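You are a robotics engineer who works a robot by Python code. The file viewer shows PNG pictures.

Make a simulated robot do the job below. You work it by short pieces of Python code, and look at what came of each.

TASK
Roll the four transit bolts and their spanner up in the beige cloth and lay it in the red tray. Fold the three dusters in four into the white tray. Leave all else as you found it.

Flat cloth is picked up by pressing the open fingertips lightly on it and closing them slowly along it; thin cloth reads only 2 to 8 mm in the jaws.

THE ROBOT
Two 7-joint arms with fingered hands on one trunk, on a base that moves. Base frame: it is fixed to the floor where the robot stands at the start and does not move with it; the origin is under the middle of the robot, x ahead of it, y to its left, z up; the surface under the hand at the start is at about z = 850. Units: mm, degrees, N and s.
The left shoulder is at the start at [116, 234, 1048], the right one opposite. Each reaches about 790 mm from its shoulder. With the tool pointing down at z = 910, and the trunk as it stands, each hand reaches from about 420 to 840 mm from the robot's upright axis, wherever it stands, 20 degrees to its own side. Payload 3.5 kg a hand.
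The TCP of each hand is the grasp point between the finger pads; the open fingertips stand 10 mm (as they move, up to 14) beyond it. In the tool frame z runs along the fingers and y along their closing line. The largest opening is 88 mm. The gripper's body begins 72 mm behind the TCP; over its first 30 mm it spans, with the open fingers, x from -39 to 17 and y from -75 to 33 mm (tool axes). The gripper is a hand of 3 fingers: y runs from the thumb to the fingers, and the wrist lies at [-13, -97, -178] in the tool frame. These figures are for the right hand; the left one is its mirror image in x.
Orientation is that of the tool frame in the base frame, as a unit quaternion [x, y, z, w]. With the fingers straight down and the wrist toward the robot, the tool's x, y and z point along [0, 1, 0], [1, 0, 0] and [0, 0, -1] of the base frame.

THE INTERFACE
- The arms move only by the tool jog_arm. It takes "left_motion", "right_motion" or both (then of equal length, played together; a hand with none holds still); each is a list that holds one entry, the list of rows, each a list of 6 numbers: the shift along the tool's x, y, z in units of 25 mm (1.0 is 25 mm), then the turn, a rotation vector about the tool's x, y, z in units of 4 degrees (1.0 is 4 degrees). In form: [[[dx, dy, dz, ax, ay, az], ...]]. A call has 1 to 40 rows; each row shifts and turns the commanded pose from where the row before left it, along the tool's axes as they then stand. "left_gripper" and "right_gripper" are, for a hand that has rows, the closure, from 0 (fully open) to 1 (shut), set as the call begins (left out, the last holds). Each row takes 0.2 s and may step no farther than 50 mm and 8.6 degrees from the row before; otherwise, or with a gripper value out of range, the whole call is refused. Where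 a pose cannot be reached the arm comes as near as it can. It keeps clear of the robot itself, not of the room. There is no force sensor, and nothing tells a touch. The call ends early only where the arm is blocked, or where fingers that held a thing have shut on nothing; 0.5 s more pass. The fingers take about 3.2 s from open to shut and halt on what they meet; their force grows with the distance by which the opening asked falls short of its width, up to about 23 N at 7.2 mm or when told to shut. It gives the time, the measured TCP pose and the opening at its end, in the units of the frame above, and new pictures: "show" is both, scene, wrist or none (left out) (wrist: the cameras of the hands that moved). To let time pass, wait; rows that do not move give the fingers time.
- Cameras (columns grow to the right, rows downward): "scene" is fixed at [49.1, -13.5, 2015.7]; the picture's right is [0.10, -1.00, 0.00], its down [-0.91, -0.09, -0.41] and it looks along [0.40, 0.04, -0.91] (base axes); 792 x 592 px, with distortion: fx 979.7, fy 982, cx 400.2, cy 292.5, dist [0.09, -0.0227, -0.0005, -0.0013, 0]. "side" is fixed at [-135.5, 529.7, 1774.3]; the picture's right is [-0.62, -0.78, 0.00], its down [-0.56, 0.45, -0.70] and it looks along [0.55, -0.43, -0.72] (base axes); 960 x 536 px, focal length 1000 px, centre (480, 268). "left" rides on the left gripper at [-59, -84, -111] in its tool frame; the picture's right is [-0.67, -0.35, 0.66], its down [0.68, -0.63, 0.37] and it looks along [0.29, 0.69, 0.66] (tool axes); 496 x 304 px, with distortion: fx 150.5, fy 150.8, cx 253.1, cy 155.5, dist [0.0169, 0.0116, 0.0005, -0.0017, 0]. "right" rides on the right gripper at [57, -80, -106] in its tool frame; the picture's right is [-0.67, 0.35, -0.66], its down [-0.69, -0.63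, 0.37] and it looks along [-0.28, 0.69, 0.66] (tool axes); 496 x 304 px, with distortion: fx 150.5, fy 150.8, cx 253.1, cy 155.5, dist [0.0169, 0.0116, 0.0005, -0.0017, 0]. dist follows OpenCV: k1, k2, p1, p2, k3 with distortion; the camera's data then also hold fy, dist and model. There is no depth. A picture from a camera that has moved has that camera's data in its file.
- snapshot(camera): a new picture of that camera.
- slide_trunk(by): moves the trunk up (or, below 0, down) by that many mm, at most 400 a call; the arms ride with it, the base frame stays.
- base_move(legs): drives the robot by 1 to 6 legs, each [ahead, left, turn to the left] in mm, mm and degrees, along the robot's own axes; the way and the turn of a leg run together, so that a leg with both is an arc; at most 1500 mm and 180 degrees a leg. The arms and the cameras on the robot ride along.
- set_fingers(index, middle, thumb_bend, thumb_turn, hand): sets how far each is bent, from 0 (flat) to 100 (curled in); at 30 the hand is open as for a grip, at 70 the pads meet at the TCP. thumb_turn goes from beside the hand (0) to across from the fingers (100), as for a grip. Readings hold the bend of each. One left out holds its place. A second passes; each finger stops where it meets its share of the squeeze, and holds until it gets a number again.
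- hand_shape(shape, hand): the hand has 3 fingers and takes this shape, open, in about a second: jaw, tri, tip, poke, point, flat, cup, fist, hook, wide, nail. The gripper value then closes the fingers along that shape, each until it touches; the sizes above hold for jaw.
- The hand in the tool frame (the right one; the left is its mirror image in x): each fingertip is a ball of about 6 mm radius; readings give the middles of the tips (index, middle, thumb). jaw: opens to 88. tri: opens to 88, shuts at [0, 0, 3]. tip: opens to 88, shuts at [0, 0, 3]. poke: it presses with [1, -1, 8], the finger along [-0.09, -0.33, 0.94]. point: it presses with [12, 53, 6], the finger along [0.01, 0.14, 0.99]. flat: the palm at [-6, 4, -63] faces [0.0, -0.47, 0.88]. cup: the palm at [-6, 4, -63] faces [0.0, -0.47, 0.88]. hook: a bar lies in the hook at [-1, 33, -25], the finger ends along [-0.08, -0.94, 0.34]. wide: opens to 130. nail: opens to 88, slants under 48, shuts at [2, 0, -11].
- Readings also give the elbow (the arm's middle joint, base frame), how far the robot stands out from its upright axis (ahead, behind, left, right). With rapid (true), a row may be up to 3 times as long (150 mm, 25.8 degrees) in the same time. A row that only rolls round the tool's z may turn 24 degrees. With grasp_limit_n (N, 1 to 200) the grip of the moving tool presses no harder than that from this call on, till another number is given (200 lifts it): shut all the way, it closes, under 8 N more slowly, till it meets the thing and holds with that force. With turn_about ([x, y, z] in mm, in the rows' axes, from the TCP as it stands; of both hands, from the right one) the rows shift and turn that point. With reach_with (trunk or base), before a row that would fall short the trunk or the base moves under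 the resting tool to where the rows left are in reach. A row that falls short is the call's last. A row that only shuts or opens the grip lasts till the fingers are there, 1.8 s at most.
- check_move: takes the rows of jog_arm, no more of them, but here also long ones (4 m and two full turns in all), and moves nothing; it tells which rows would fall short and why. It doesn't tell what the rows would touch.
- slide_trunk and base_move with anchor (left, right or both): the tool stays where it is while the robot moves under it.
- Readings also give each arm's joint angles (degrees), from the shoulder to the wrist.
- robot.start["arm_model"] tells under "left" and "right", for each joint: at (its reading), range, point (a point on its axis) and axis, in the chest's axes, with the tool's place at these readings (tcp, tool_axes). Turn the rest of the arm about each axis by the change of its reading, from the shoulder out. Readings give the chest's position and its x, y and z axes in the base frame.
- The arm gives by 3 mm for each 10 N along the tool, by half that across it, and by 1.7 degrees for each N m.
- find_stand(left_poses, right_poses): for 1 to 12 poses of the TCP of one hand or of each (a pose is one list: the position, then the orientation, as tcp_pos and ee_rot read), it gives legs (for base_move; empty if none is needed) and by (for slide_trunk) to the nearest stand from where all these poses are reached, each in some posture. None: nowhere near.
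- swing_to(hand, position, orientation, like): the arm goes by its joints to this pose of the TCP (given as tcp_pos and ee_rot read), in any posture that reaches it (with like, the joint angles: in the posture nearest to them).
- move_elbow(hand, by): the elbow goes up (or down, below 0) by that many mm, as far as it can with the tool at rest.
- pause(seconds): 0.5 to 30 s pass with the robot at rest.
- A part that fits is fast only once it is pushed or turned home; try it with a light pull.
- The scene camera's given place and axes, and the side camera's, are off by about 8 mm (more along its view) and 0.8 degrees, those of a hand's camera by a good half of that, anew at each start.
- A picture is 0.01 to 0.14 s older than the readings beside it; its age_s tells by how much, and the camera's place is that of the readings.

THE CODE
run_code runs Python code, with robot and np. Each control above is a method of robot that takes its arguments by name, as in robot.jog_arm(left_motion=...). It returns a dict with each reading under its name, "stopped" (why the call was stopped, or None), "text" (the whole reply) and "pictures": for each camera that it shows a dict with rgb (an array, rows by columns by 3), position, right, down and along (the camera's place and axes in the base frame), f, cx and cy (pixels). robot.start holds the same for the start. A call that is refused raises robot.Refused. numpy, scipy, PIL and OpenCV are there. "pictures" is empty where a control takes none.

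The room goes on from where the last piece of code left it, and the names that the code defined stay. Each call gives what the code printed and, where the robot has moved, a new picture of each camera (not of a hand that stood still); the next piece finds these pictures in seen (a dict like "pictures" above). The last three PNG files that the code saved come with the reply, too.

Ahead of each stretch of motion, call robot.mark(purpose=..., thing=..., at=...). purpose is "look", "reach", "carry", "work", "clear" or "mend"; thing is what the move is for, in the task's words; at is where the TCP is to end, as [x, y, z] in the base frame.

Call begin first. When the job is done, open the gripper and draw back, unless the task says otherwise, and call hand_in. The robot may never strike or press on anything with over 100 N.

Request:
begin()

```text
The code runs in /workdir/runs/start0.
time_s: 0.0
left_tcp_pos: [498.4, 294.2, 1091.9]
left_ee_rot: [0.707, 0.707, -0.001, -0.001]
left_gripper_width: 87.6
left_shape: jaw
left_bend: [30.0, 30.0, 30.0, 97.0]
left_fingertips: [[-4.9, 49.5, 2.1], [9.7, 50.2, 3.0], [0.6, -49.9, 0.4]]
left_joint angles: [94.0, 91.9, -36.0, 114.4, 127.5, -114.4, 85.8]
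left_elbow: [237.0, 499.0, 1131.0]
right_tcp_pos: [573.1, -101.7, 1091.0]
right_ee_rot: [0.707, 0.707, -0.001, 0.0]
right_gripper_width: 87.6
right_shape: jaw
right_bend: [30.0, 30.0, 30.0, 97.0]
right_fingertips: [[4.7, 48.8, 2.5], [-8.1, 49.7, 2.8], [0.1, -50.0, 1.3]]
right_joint angles: [131.5, 61.2, -80.6, 97.4, -123.8, 100.6, -144.9]
right_elbow: [339.0, -363.0, 1214.0]
trunk travel left (down, up): [-130.0, 325.0]
robot x, y, heading: [-1.7, 2.3, -0.1]
stands out: [640.0, 240.0, 570.0, 430.0]
chest position: [57.1, 0.8, 1043.6]
chest axes: [[0.9606, -0.0002, -0.278], [0.0, 1.0, -0.0007], [0.278, 0.0007, 0.9606]]
at 0 s; pictures: scene, right, left, side
```

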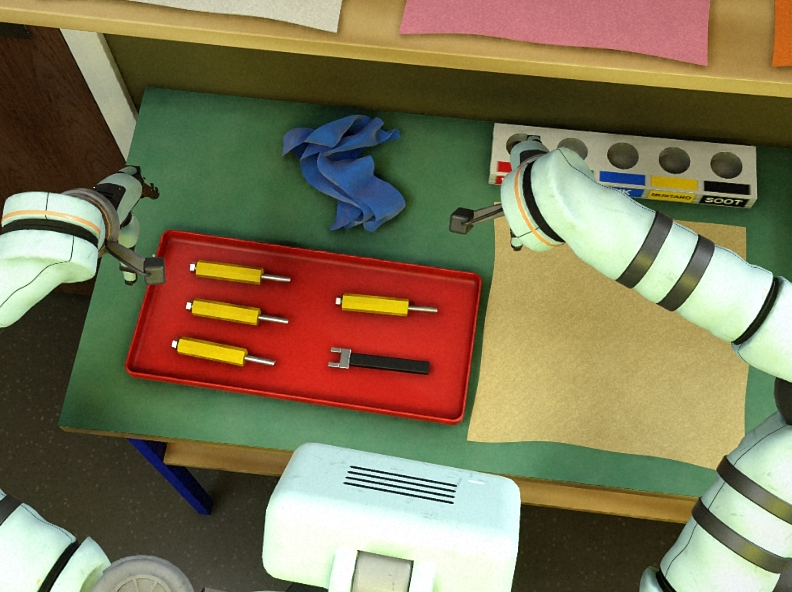

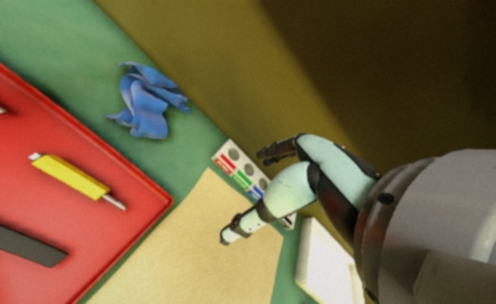

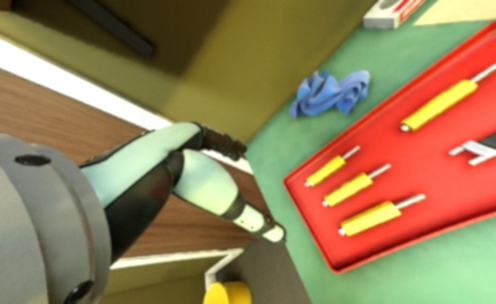

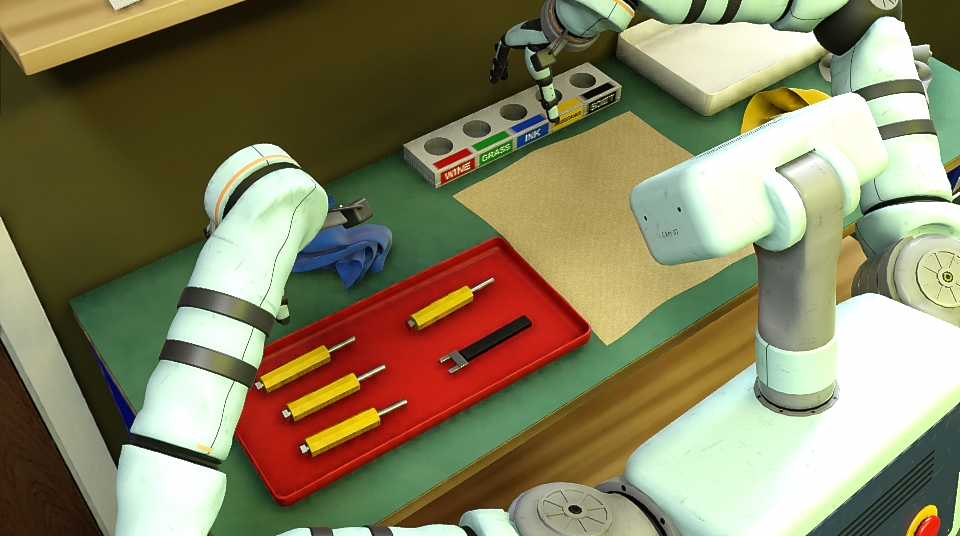

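```python
import numpy as np, cv2, json
from PIL import Image
s=robot.start
print(s.keys())
for k,v in s['pictures'].items():
    print(k,{a:(b if a!='rgb' else b.shape) for a,b in v.items()})
print(s['arm_model'])
print(s.get('text'))
for k in ['scene','side']:
    im=Image.fromarray(s['pictures'][k]['rgb']); im.resize((im.width*2,im.height*2),Image.LANCZOS).save(k+'0.png')
```

```text
dict_keys(['stopped', 'text', 'time_s', 'left_tcp_pos', 'left_ee_rot', 'left_gripper_width', 'left_shape', 'left_bend', 'left_fingertips', 'left_joint angles', 'left_elbow', 'right_tcp_pos', 'right_ee_rot', 'right_gripper_width', 'right_shape', 'right_bend', 'right_fingertips', 'right_joint angles', 'right_elbow', 'trunk travel left (down, up)', 'robot x, y, heading', 'stands out', 'chest position', 'chest axes', 'pictures', 'arm_model'])
scene {'position': array([  49.1,  -13.5, 2015.7]), 'right': array([ 0.0951, -0.9955,  0.    ]), 'down': array([-0.91  , -0.087 , -0.4054]), 'along': array([ 0.4035,  0.0386, -0.9142]), 'f': 979.7, 'cx': 400.2, 'cy': 292.5, 'fy': 982.0, 'dist': array([ 0.09  , -0.0227, -0.0005, -0.0013,  0.    ]), 'model': 'radial', 'age_s': 0.027, 'rgb': (592, 792, 3)}
right {'position': array([ 493.3,  -45.3, 1198.1]), 'right': array([ 0.3512, -0.6679,  0.6563]), 'down': array([-0.6287, -0.6876, -0.3632]), 'along': array([ 0.6938, -0.285 , -0.6614]), 'f': 150.5, 'cx': 253.1, 'cy': 155.5, 'fy': 150.8, 'dist': array([ 0.0169,  0.0116,  0.0005, -0.0017,  0.    ]), 'model': 'radial', 'age_s': 0.027, 'rgb': (304, 496, 3)}
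left {'position': array([ 413.9,  235.6, 1202.5]), 'right': array([-0.3484, -0.6717, -0.6538]), 'down': array([-0.6316,  0.6837, -0.3657]), 'along': array([ 0.6926,  0.2855, -0.6623]), 'f': 150.5, 'cx': 253.1, 'cy': 155.5, 'fy': 150.8, 'dist': array([ 0.0169,  0.0116,  0.0005, -0.0017,  0.    ]), 'model': 'radial', 'age_s': 0.048, 'rgb': (304, 496, 3)}
side {'position': array([-135.5,  529.7, 1774.3]), 'right': array([-0.6202, -0.7844,  0.    ]), 'down': array([-0.5632,  0.4453, -0.6961]), 'along': array([ 0.546 , -0.4317, -0.718 ]), 'f': 1000.2, 'cx': 480.0, 'cy': 268.0, 'age_s': 0.035, 'rgb': (536, 960, 3)}
{'left': {'at': [93.97, 91.92, -35.97, 114.41, 127.54, -114.36, 85.76], 'range': [[-66.0, 170.0], [-23.0, 147.0], [-147.0, 147.0], [2.0, 144.0], [-164.0, 164.0], [-164.0, 164.0], [-172.0, 172.0]], 'point': [[35.4, 172.3, 0.4], [55.2, 233.3, 20.9], [78.8, 316.1, 48.4], [148.5, 497.7, 134.6], [193.7, 449.2, 204.0], [262.3, 305.1, 314.9], [306.4, 305.1, 282.0]], 'axis': [[0.0014, -0.9551, -0.2962], [-0.0731, -0.2955, 0.9525], [-0.2613, -0.9161, -0.3042], [0.8219, -0.0459, -0.5678], [-0.3529, 0.7414, -0.5708], [-0.9172, -0.0646, -0.3932], [-0.8016, -0.001, 0.5979]], 'slides': [False, False, False, False, False, False, False], 'tcp': [405.2, 292.6, 171.4], 'tool_axes': [[-0.0009, 1.0, 0.0004], [0.9599, 0.0007, 0.2804], [0.2804, 0.0007, -0.9599]]}, 'right': {'at': [131.54, 61.15, -80.56, 97.44, -123.83, 100.61, -144.91], 'range': [[-66.0, 170.0], [-23.0, 147.0], [-147.0, 147.0], [2.0, 144.0], [-164.0, 164.0], [-164.0, 164.0], [-172.0, 172.0]], 'point': [[35.5, -173.8, 0.2], [50.3, -231.4, 31.9], [98.7, -278.6, 91.8], [223.3, -364.2, 241.4], [270.3, -292.8, 285.0], [334.4, -116.1, 334.5], [378.4, -116.1, 301.6]], 'axis': [[-0.001, -0.9555, 0.2948], [0.6661, -0.2206, -0.7125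], [0.5362, -0.5225, 0.663], [-0.7421, 0.0825, 0.6652], [0.3294, 0.9092, 0.2547], [0.1026, 0.7086, -0.6982], [0.8015, 0.0006, -0.5981]], 'slides': [False, False, False, False, False, False, False], 'tcp': [477.2, -103.3, 190.9], 'tool_axes': [[-0.0008, 1.0, -0.0001], [0.96, 0.0007, 0.2802], [0.2802, 0.0002, -0.96]]}}
time_s: 0.0
left_tcp_pos: [498.4, 294.2, 1091.9]
left_ee_rot: [0.707, 0.707, -0.001, -0.001]
left_gripper_width: 87.6
left_shape: jaw
left_bend: [30.0, 30.0, 30.0, 97.0]
left_fingertips: [[-4.9, 49.5, 2.1], [9.7, 50.2, 3.0], [0.6, -49.9, 0.4]]
left_joint angles: [94.0, 91.9, -36.0, 114.4, 127.5, -114.4, 85.8]
left_elbow: [237.0, 499.0, 1131.0]
right_tcp_pos: [573.1, -101.7, 1091.0]
right_ee_rot: [0.707, 0.707, -0.001, 0.0]
right_gripper_width: 87.6
right_shape: jaw
right_bend: [30.0, 30.0, 30.0, 97.0]
right_fingertips: [[4.7, 48.8, 2.5], [-8.1, 49.7, 2.8], [0.1, -50.0, 1.3]]
right_joint angles: [131.5, 61.2, -80.6, 97.4, -123.8, 100.6, -144.9]
right_elbow: [339.0, -363.0, 1214.0]
trunk travel left (down, up): [-130.0, 325.0]
robot x, y, heading: [-1.7, 2.3, -0.1]
stands out: [640.0, 240.0, 570.0, 430.0]
chest position: [57.1, 0.8, 1043.6]
chest axes: [[0.9606, -0.0002, -0.278], [0.0, 1.0, -0.0007], [0.278, 0.0007, 0.9606]]
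at 0 s; pictures: scene0.png, side0.png
```

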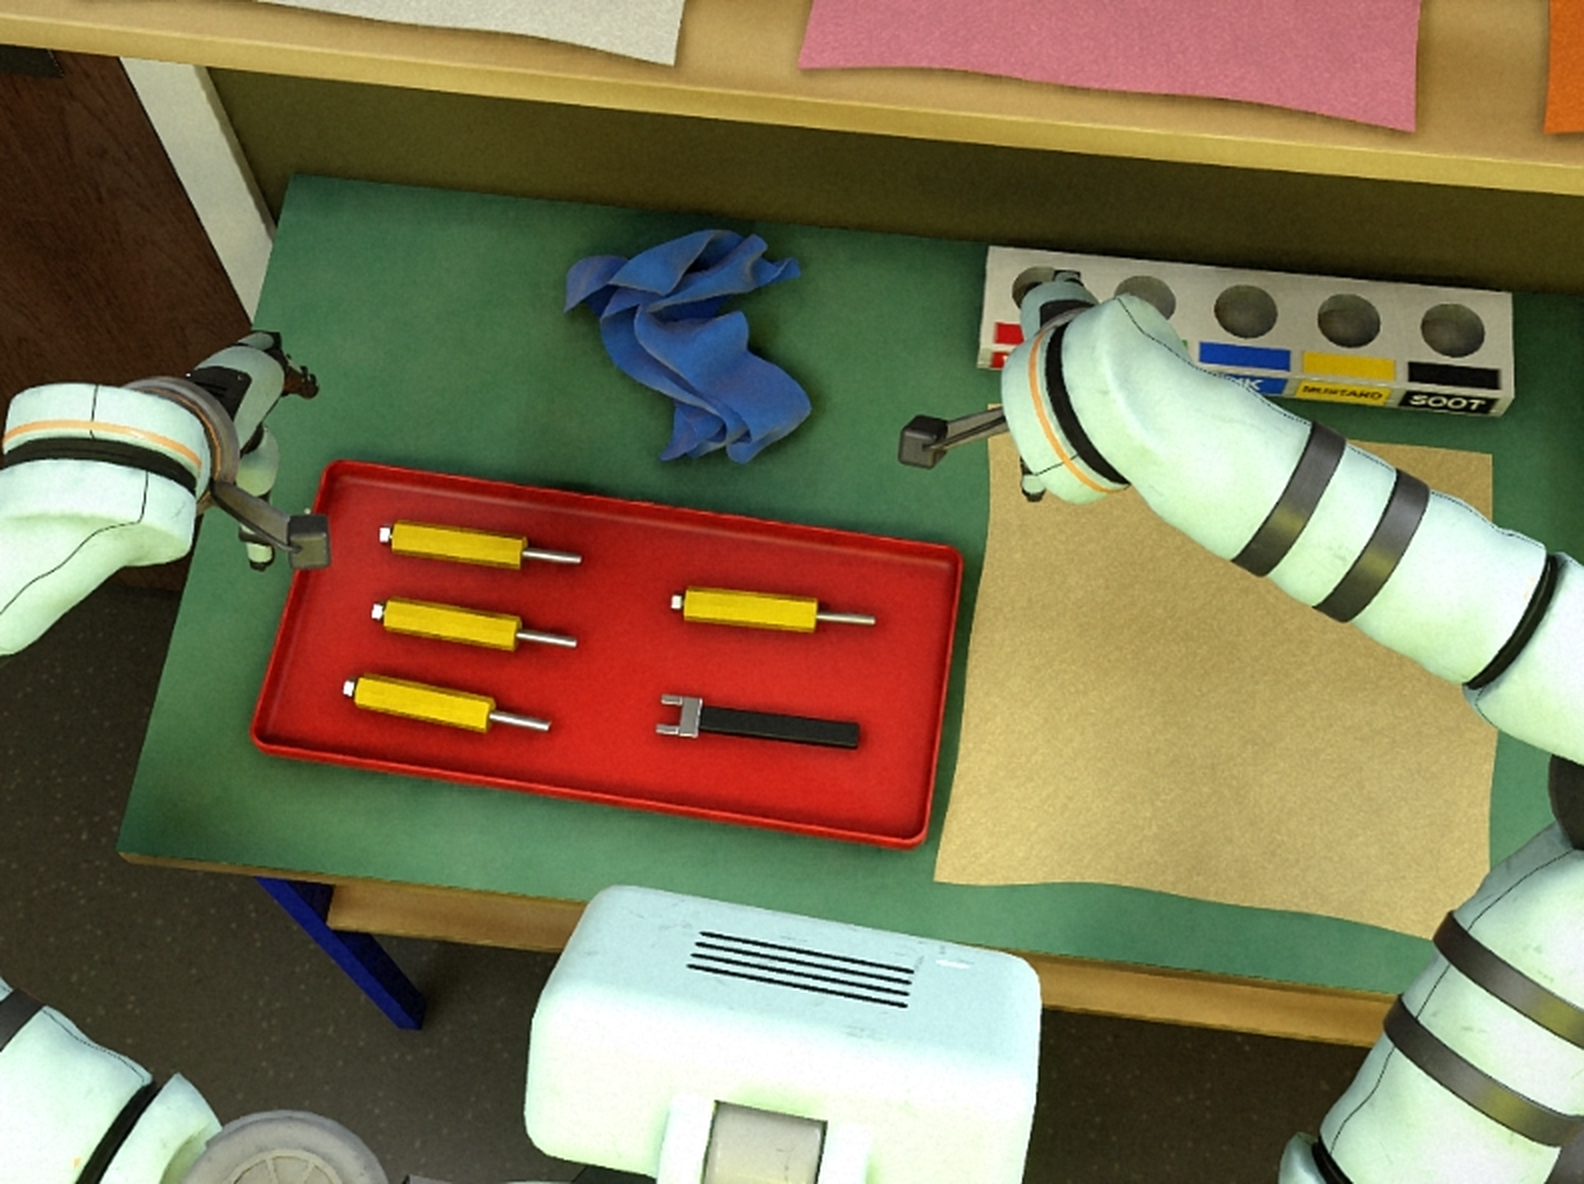

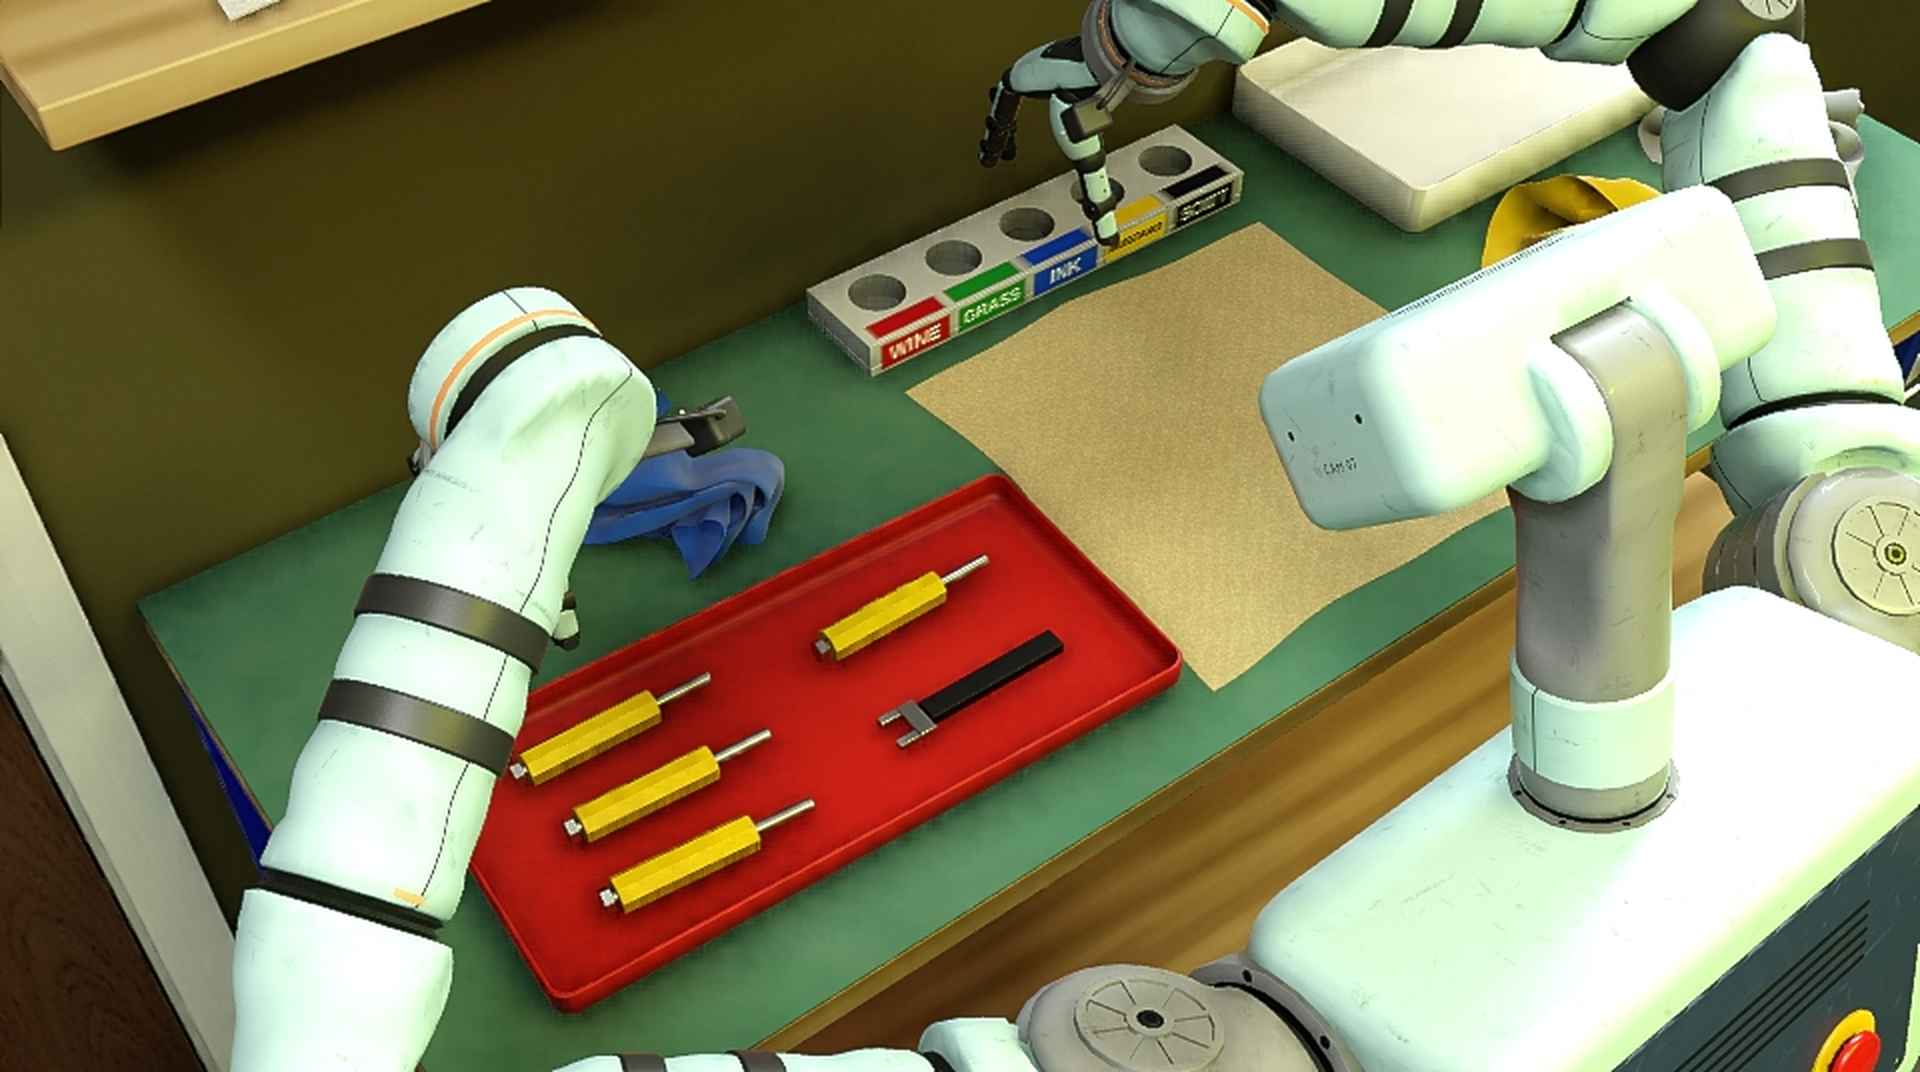

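```python
from scipy.spatial.transform import Rotation as Rot
def camK(c):
    K=np.array([[c['f'],0,c['cx']],[0,c.get('fy',c['f']),c['cy']],[0,0,1.]]); d=np.array(c.get('dist',np.zeros(5)),float)
    R=np.array([c['right'],c['down'],c['along']],float)
    return K,d,R,np.array(c['position'],float)
def ray(c,u,v):
    K,d,R,p=camK(c)
    n=cv2.undistortPointsIter(np.array([[[u,v]]],float),K,d,None,None,(3,100,1e-9))[0,0]
    r=R.T@np.array([n[0],n[1],1.]); return p,r/np.linalg.norm(r)
def bp(c,u,v,z):
    p,r=ray(c,u,v); return p+r*(z-p[2])/r[2]
def proj(c,P):
    K,d,R,p=camK(c)
    P=np.atleast_2d(np.array(P,float)); Q=(P-p)@R.T
    uv,_=cv2.projectPoints(Q,np.zeros(3),np.zeros(3),K,d); return uv[:,0,:]
def tri(obs):
    A=np.zeros((3,3));b=np.zeros(3);rs=[]
    for c,u,v in obs:
        p,r=ray(c,u,v); M=np.eye(3)-np.outer(r,r); A+=M; b+=M@p; rs.append((p,M))
    X=np.linalg.solve(A,b); return X,[np.linalg.norm(M@(X-p)) for p,M in rs]
np.set_printoptions(precision=1,suppress=True)
P0=s['pictures']; sc=P0['scene']; sd=P0['side']
pairs={'cloth NL':((934,880),(1214,690)),'cloth FL':((989,405),(906,393)),'cloth FR':((1492,454),(1260,222)),'table FL':((291,175),(137,603)),
'b1 tip':((580,559),(709,677)),'b2 tip':((576,642),(770,734)),'b3 tip':((550,726),(814,804)),'b4 tip':((875,620),(987,559)),
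'b1 head':((380,534),(514,772)),'b2 head':((372,611),(568,829)),'b3 head':((344,687),(604,900)),'b4 head':((672,602),(818,649)),
'sp end':((859,735),(1055,638)),'rack':((989,247),(808,293))}
for k,(a,b) in pairs.items():
    X,e=tri([(sc,a[0]/2,a[1]/2),(sd,b[0]/2,b[1]/2)]); print(k,X,np.round(e,1),bp(sc,a[0]/2,a[1]/2,850),bp(sd,b[0]/2,b[1]/2,850))
for k in ['left','right']:
    print(k,proj(sc,s[k+'_tcp_pos'])*2,proj(sd,s[k+'_tcp_pos'])*2)
def ortho(c,x0,x1,y0,y1,z,sc_=1.5,grid=50,name=None):
    W=int((y1-y0)*sc_);H=int((x1-x0)*sc_)
    ys=y1-(np.arange(W)+.5)/sc_; xs=x1-(np.arange(H)+.5)/sc_
    X,Y=np.meshgrid(xs,ys,indexing='ij'); P=np.stack([X.ravel(),Y.ravel(),np.full(X.size,float(z))],1)
    K,d,R,p=camK(c); Q=(P-p)@R.T; zz=np.maximum(Q[:,2],1e-3); a=Q[:,0]/zz;b=Q[:,1]/zz; r2=a*a+b*b
    rad=1+d[0]*r2+d[1]*r2**2+d[4]*r2**3
    xd=a*rad+2*d[2]*a*b+d[3]*(r2+2*a*a); yd=b*rad+d[2]*(r2+2*b*b)+2*d[3]*a*b
    u=(K[0,0]*xd+K[0,2]); v=(K[1,1]*yd+K[1,2]); bad=(Q[:,2]<1)|(r2>(6 if c['f']<300 else 1)); u[bad]=-10
    im=cv2.remap(c['rgb'],u.reshape(H,W).astype(np.float32),v.reshape(H,W).astype(np.float32),cv2.INTER_CUBIC)
    if grid:
        ov=im.copy()
        for x in np.arange(np.ceil(x0/grid)*grid,x1,grid):
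            r=int((x1-x)*sc_); cv2.line(ov,(0,r),(W,r),(255,255,255),1)
        for y in np.arange(np.ceil(y0/grid)*grid,y1,grid):
            r=int((y1-y)*sc_); cv2.line(ov,(r,0),(r,H),(255,255,255),1)
        im=cv2.addWeighted(ov,.3,im,.7,0)
        for x in np.arange(np.ceil(x0/grid)*grid,x1,grid):
            cv2.putText(im,str(int(x)),(2,int((x1-x)*sc_)-2),0,.45,(0,255,255),1)
        for y in np.arange(np.ceil(y0/grid)*grid,y1,grid):
            cv2.putText(im,str(int(y)),(int((y1-y)*sc_)+2,12),0,.45,(0,255,255),1)
    if name: Image.fromarray(im).save(name)
    return im
ortho(sc,200,850,-550,500,850,name='a.png'); ortho(sd,200,850,-1200,500,850,sc_=1.0,name='b.png')
im=Image.fromarray(P0['right']['rgb']); im.resize((im.width*3,im.height*3),Image.LANCZOS).save('c.png')
```

```text
cloth NL [374.  -64.7 850.7] [2.1 2.1] [376.2 -64.  850. ] [372.3 -65.7 850. ]
cloth FL [702.8 -80.6 851.2] [4.5 4.5] [708.2 -78.8 850. ] [698.6 -82.2 850. ]
cloth FR [ 698.8 -416.2  844. ] [6. 6.] [ 701.6 -412.4  850. ] [ 686.5 -410.5  850. ]
table FL [829.6 416.2 865.4] [4.6 4.6] [845.  425.3 850. ] [839.9 412.4 850. ]
b1 tip [555.3 175.5 872. ] [3.3 3.3] [568.4 180.9 850. ] [568.4 165.9 850. ]
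b2 tip [499.5 170.5 869.3] [3.2 3.2] [510.2 175.2 850. ] [509.6 161.9 850. ]
b3 tip [443.3 178.9 868.4] [2.7 2.7] [452.2 183.3 850. ] [452.2 171.  850. ]
b4 tip [532.9 -16.2 866.4] [3.8 3.8] [543.6 -14.6 850. ] [540.7 -26.9 850. ]
b1 head [556.7 302.8 881.9] [2.7 2.7] [573.7 313.3 850. ] [578.2 293.7 850. ]
b2 head [504.5 298.7 880.9] [2.3 2.3] [519.2 308.5 850. ] [524.  289.9 850. ]
b3 head [453.5 306.8 879.6] [2.1 2.1] [466.  316.4 850. ] [470.6 298.7 850. ]
b4 head [530.9 113.4 874.2] [2.7 2.7] [543.7 117.4 850. ] [545.8 101.5 850. ]
sp end [459.2 -11.7 859.2] [2.2 2.2] [464.6 -10.8 850. ] [462.9 -17.7 850. ]
rack [808.6 -72.7 877.8] [6.2 6.2] [833.9 -71.5 850. ] [829.8 -92.2 850. ]
left [[299.2 468.5]] [[515.4 564. ]]
right [[1056.9  408.8]] [[1057.   180.1]]
at 0 s; pictures: a.png, b.png, c.png
```

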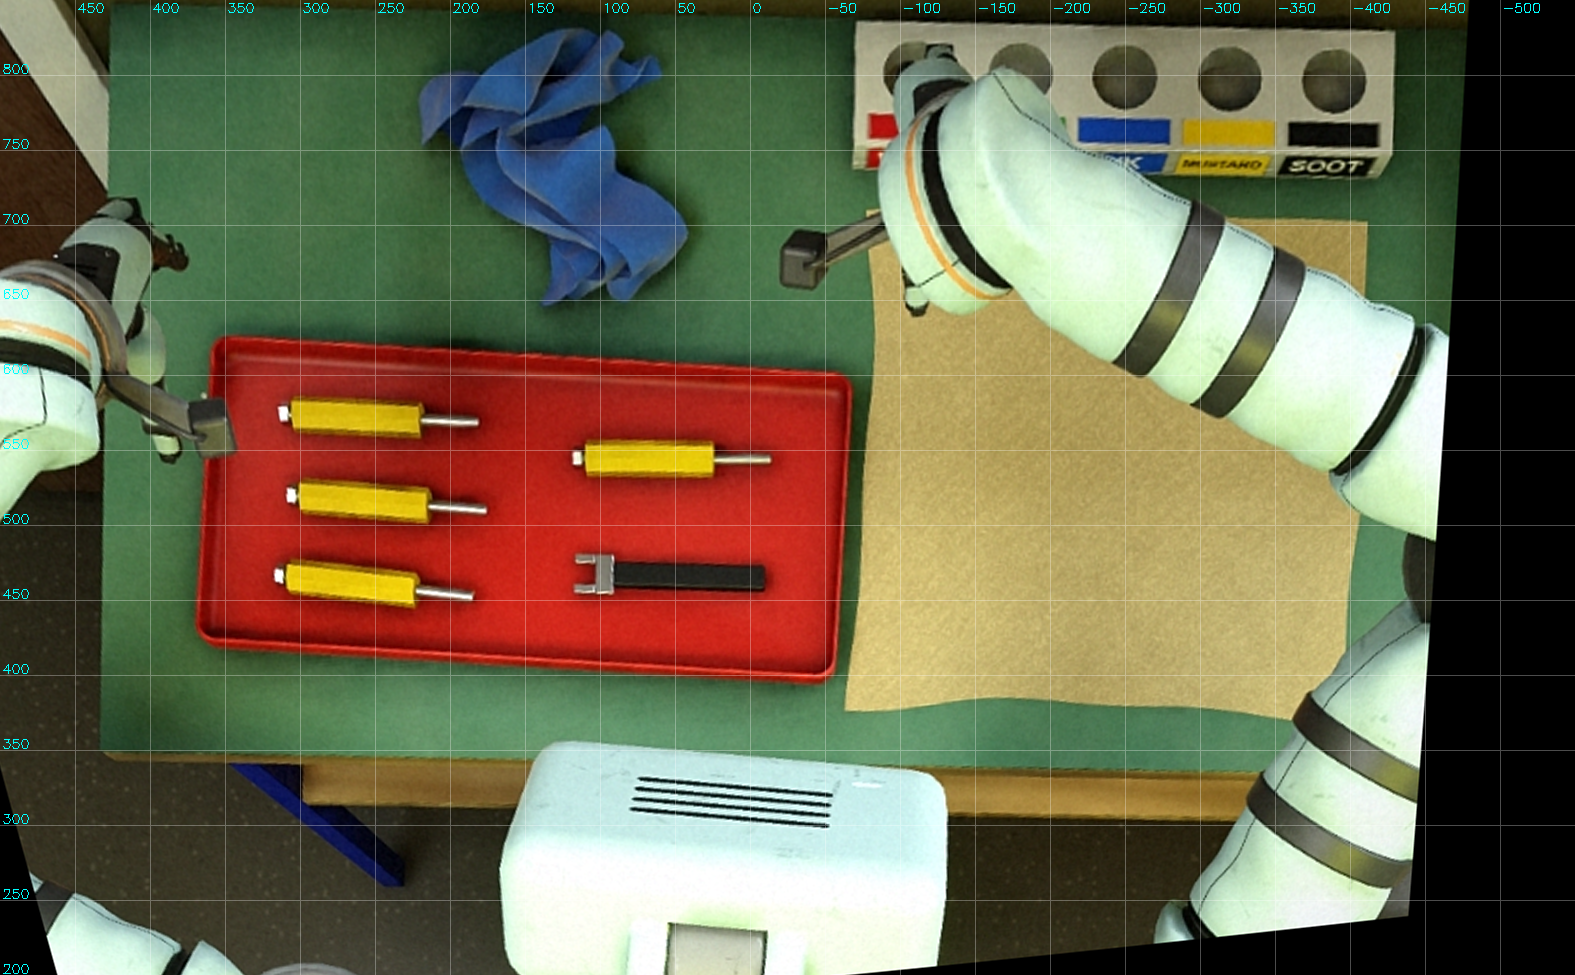

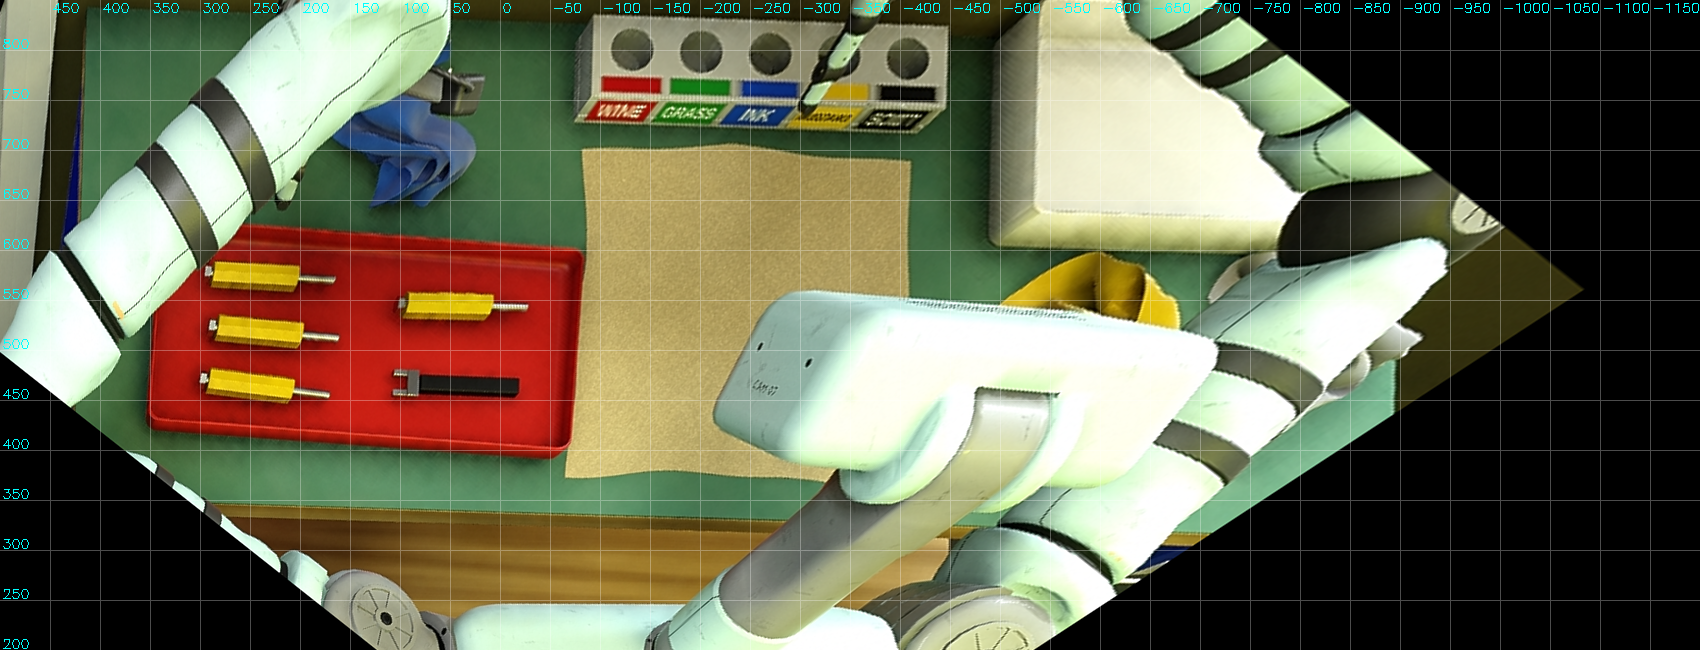

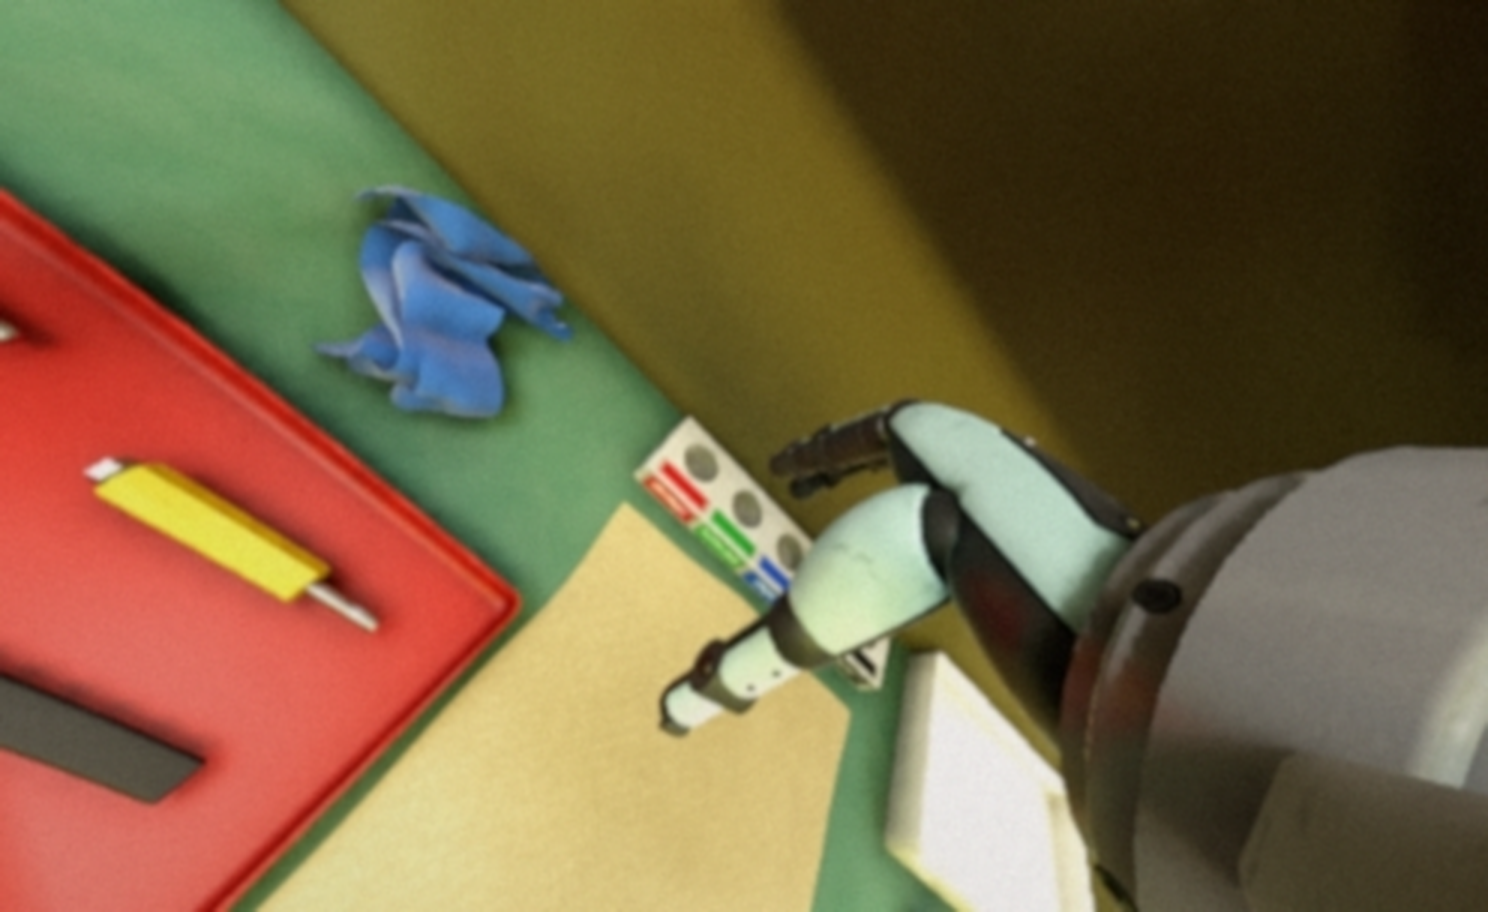

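```python
def plane(c,a,b):
    p,r1=ray(c,*a); _,r2=ray(c,*b); n=np.cross(r1,r2); n/=np.linalg.norm(n); return n,n@p
n1,d1=plane(sc,(10/2,20/2),(1570/2,165/2)); n2,d2=plane(sd,(50/2,110/2),(400/2,0))
for y in [400,0,-400]:
    print(np.linalg.solve(np.array([n1,n2,[0,1,0]]),[d1,d2,y]))
zs=np.linalg.solve(np.array([n1,n2,[0,1,0]]),[d1,d2,200])[2]
for nm,uv in dict(w=(675,65),pl=(800,68),pr=(1415,130),o=(1545,132)).items(): print(nm,bp(sc,uv[0]/2,uv[1]/2,zs))
print(bp(sd,114,10,zs),bp(sd,25,55,zs))
im=Image.fromarray(P0['left']['rgb']); im.resize((im.width*3,im.height*3),Image.LANCZOS).save('c.png')
im=Image.fromarray(sd['rgb']).crop((580,0,960,200)); im.resize((im.width*4,im.height*4),Image.LANCZOS).save('b.png')
```

```text
[ 565.   400.  1353.1]
[ 579.9    0.  1325.3]
[ 594.9 -400.  1297.5]
w [ 582.4   90.9 1339.2]
pl [ 586.1   38.  1339.2]
pr [ 577.1 -219.5 1339.2]
o [ 580.3 -272.2 1339.2]
[ 606.4  320.  1339.2] [ 588.4  400.1 1339.2]
at 0 s; pictures: c.png, b.png
```

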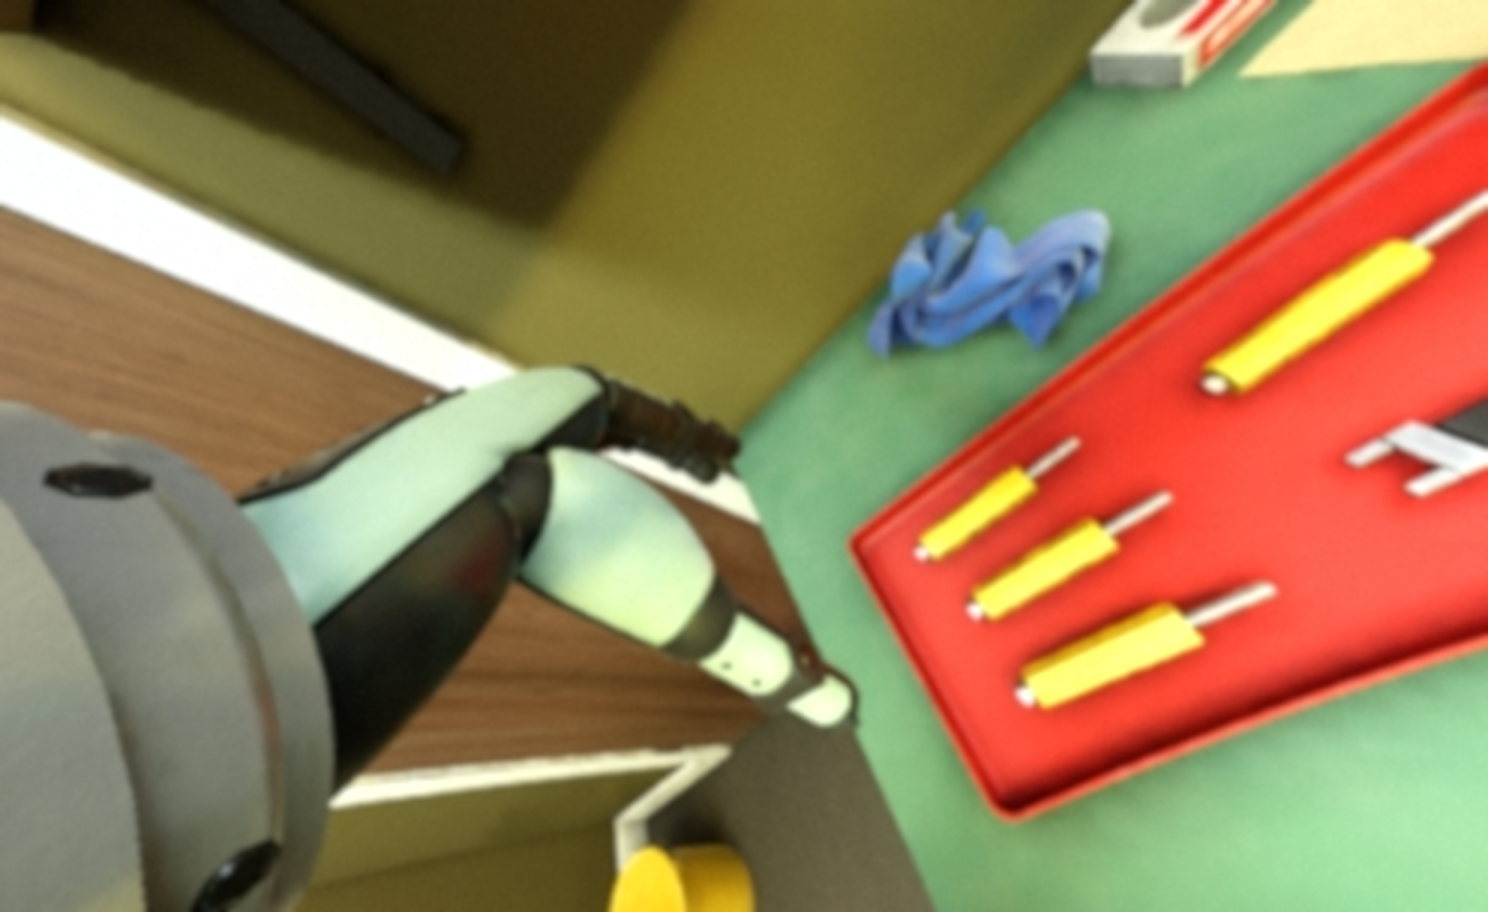

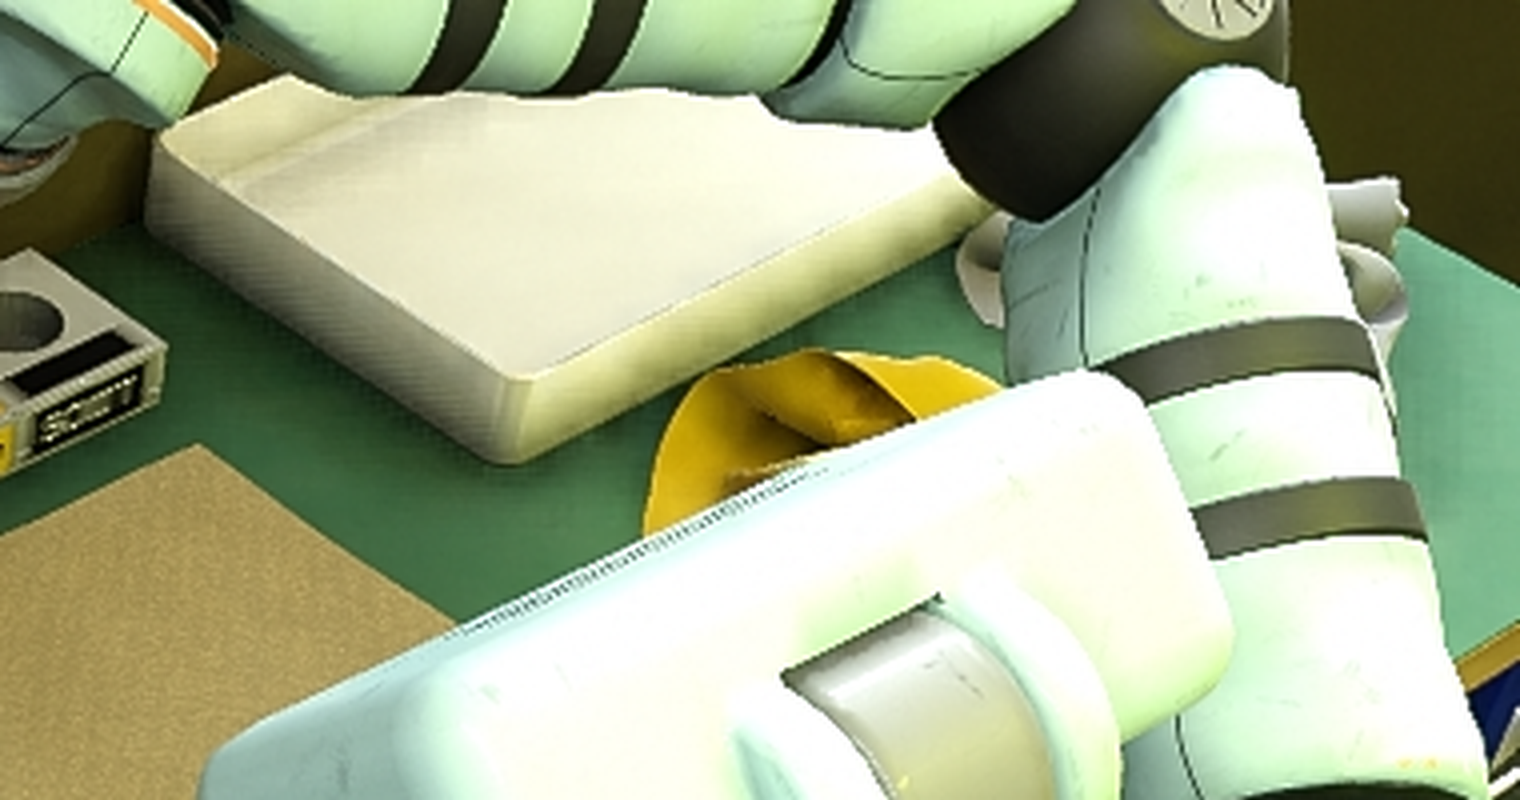

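```python
def pose(r,h): return np.array(r[h+'_tcp_pos'],float), Rot.from_quat(r[h+'_ee_rot']).as_matrix()
def tips(r,h):
    p,R=pose(r,h); return p+np.array(r[h+'_fingertips'])@R.T
def crop(c,u,v,w=40,k=8,pts=None,label=''):
    u0=int(round(u-w/2));v0=int(round(v-w/2))
    im=Image.fromarray(c['rgb']).crop((u0,v0,u0+w,v0+w)).resize((w*k,w*k),Image.BICUBIC); im=np.array(im)
    st=10 if w<=80 else 20
    for a in range((u0//st+1)*st,u0+w,st):
        x=int((a-u0+.5)*k); cv2.line(im,(x,0),(x,8),(0,255,255),1); cv2.putText(im,str(a),(x-12,20),0,.4,(0,255,255),1)
    for a in range((v0//st+1)*st,v0+w,st):
        x=int((a-v0+.5)*k); cv2.line(im,(0,x),(8,x),(0,255,255),1); cv2.putText(im,str(a),(10,x+4),0,.4,(0,255,255),1)
    if pts is not None:
        for q in np.atleast_2d(pts): cv2.circle(im,(int((q[0]-u0+.5)*k),int((q[1]-v0+.5)*k)),3,(255,0,255),-1)
    cv2.putText(im,label+' o=%d,%d'%(u0,v0),(30,w*k-6),0,.45,(255,255,255),1)
    return im
def sheet(ims,n,name):
    while len(ims)%n: ims=ims+[np.zeros_like(ims[0])]
    Image.fromarray(np.vstack([np.hstack(ims[i:i+n]) for i in range(0,len(ims),n)])).save(name)
ims=[]
for cn,h in [('scene','left'),('scene','right'),('side','left'),('side','right'),('left','left'),('right','right')]:
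    uv=proj(P0[cn],tips(s,h)); print(cn,h,uv.tolist())
    ims.append(crop(P0[cn],*uv[2],pts=uv,label=cn+h+' th')); ims.append(crop(P0[cn],*uv[:2].mean(0),pts=uv,label=cn+h+' f'))
sheet(ims,4,'a.png')
sheet([crop(sc,240,310,w=140,k=6),crop(sc,385,335,w=140,k=6),crop(sd,330,395,w=140,k=6),crop(sd,465,325,w=140,k=6)],2,'b.png')
```

```text
scene left [[163.68434143859855, 194.6607049487988], [150.44687107684535, 193.31588648515208], [139.47140674821748, 277.25098593292336]]
scene right [[525.8304746310588, 166.09396092627415], [537.5596218573587, 166.4522007491516], [526.1182805427233, 246.56989663799237]]
side left [[237.0245246075525, 252.13739724166567], [223.35283065619717, 259.045669640331], [284.5116851856036, 313.80079781157673]]
side right [[498.5742234411945, 74.00458643827486], [506.49555353173014, 69.94289735685905], [557.2039299366469, 111.74128068569672]]
left left [[245.7080157483658, 150.01521955587592], [238.33804101541568, 158.08421655456968], [280.39434001464144, 234.0589817650833]]
right right [[259.67773244751965, 150.83318634834464], [266.731723924968, 157.89690766814306], [220.76072850751578, 238.77785016560728]]
at 0 s; pictures: a.png, b.png
```

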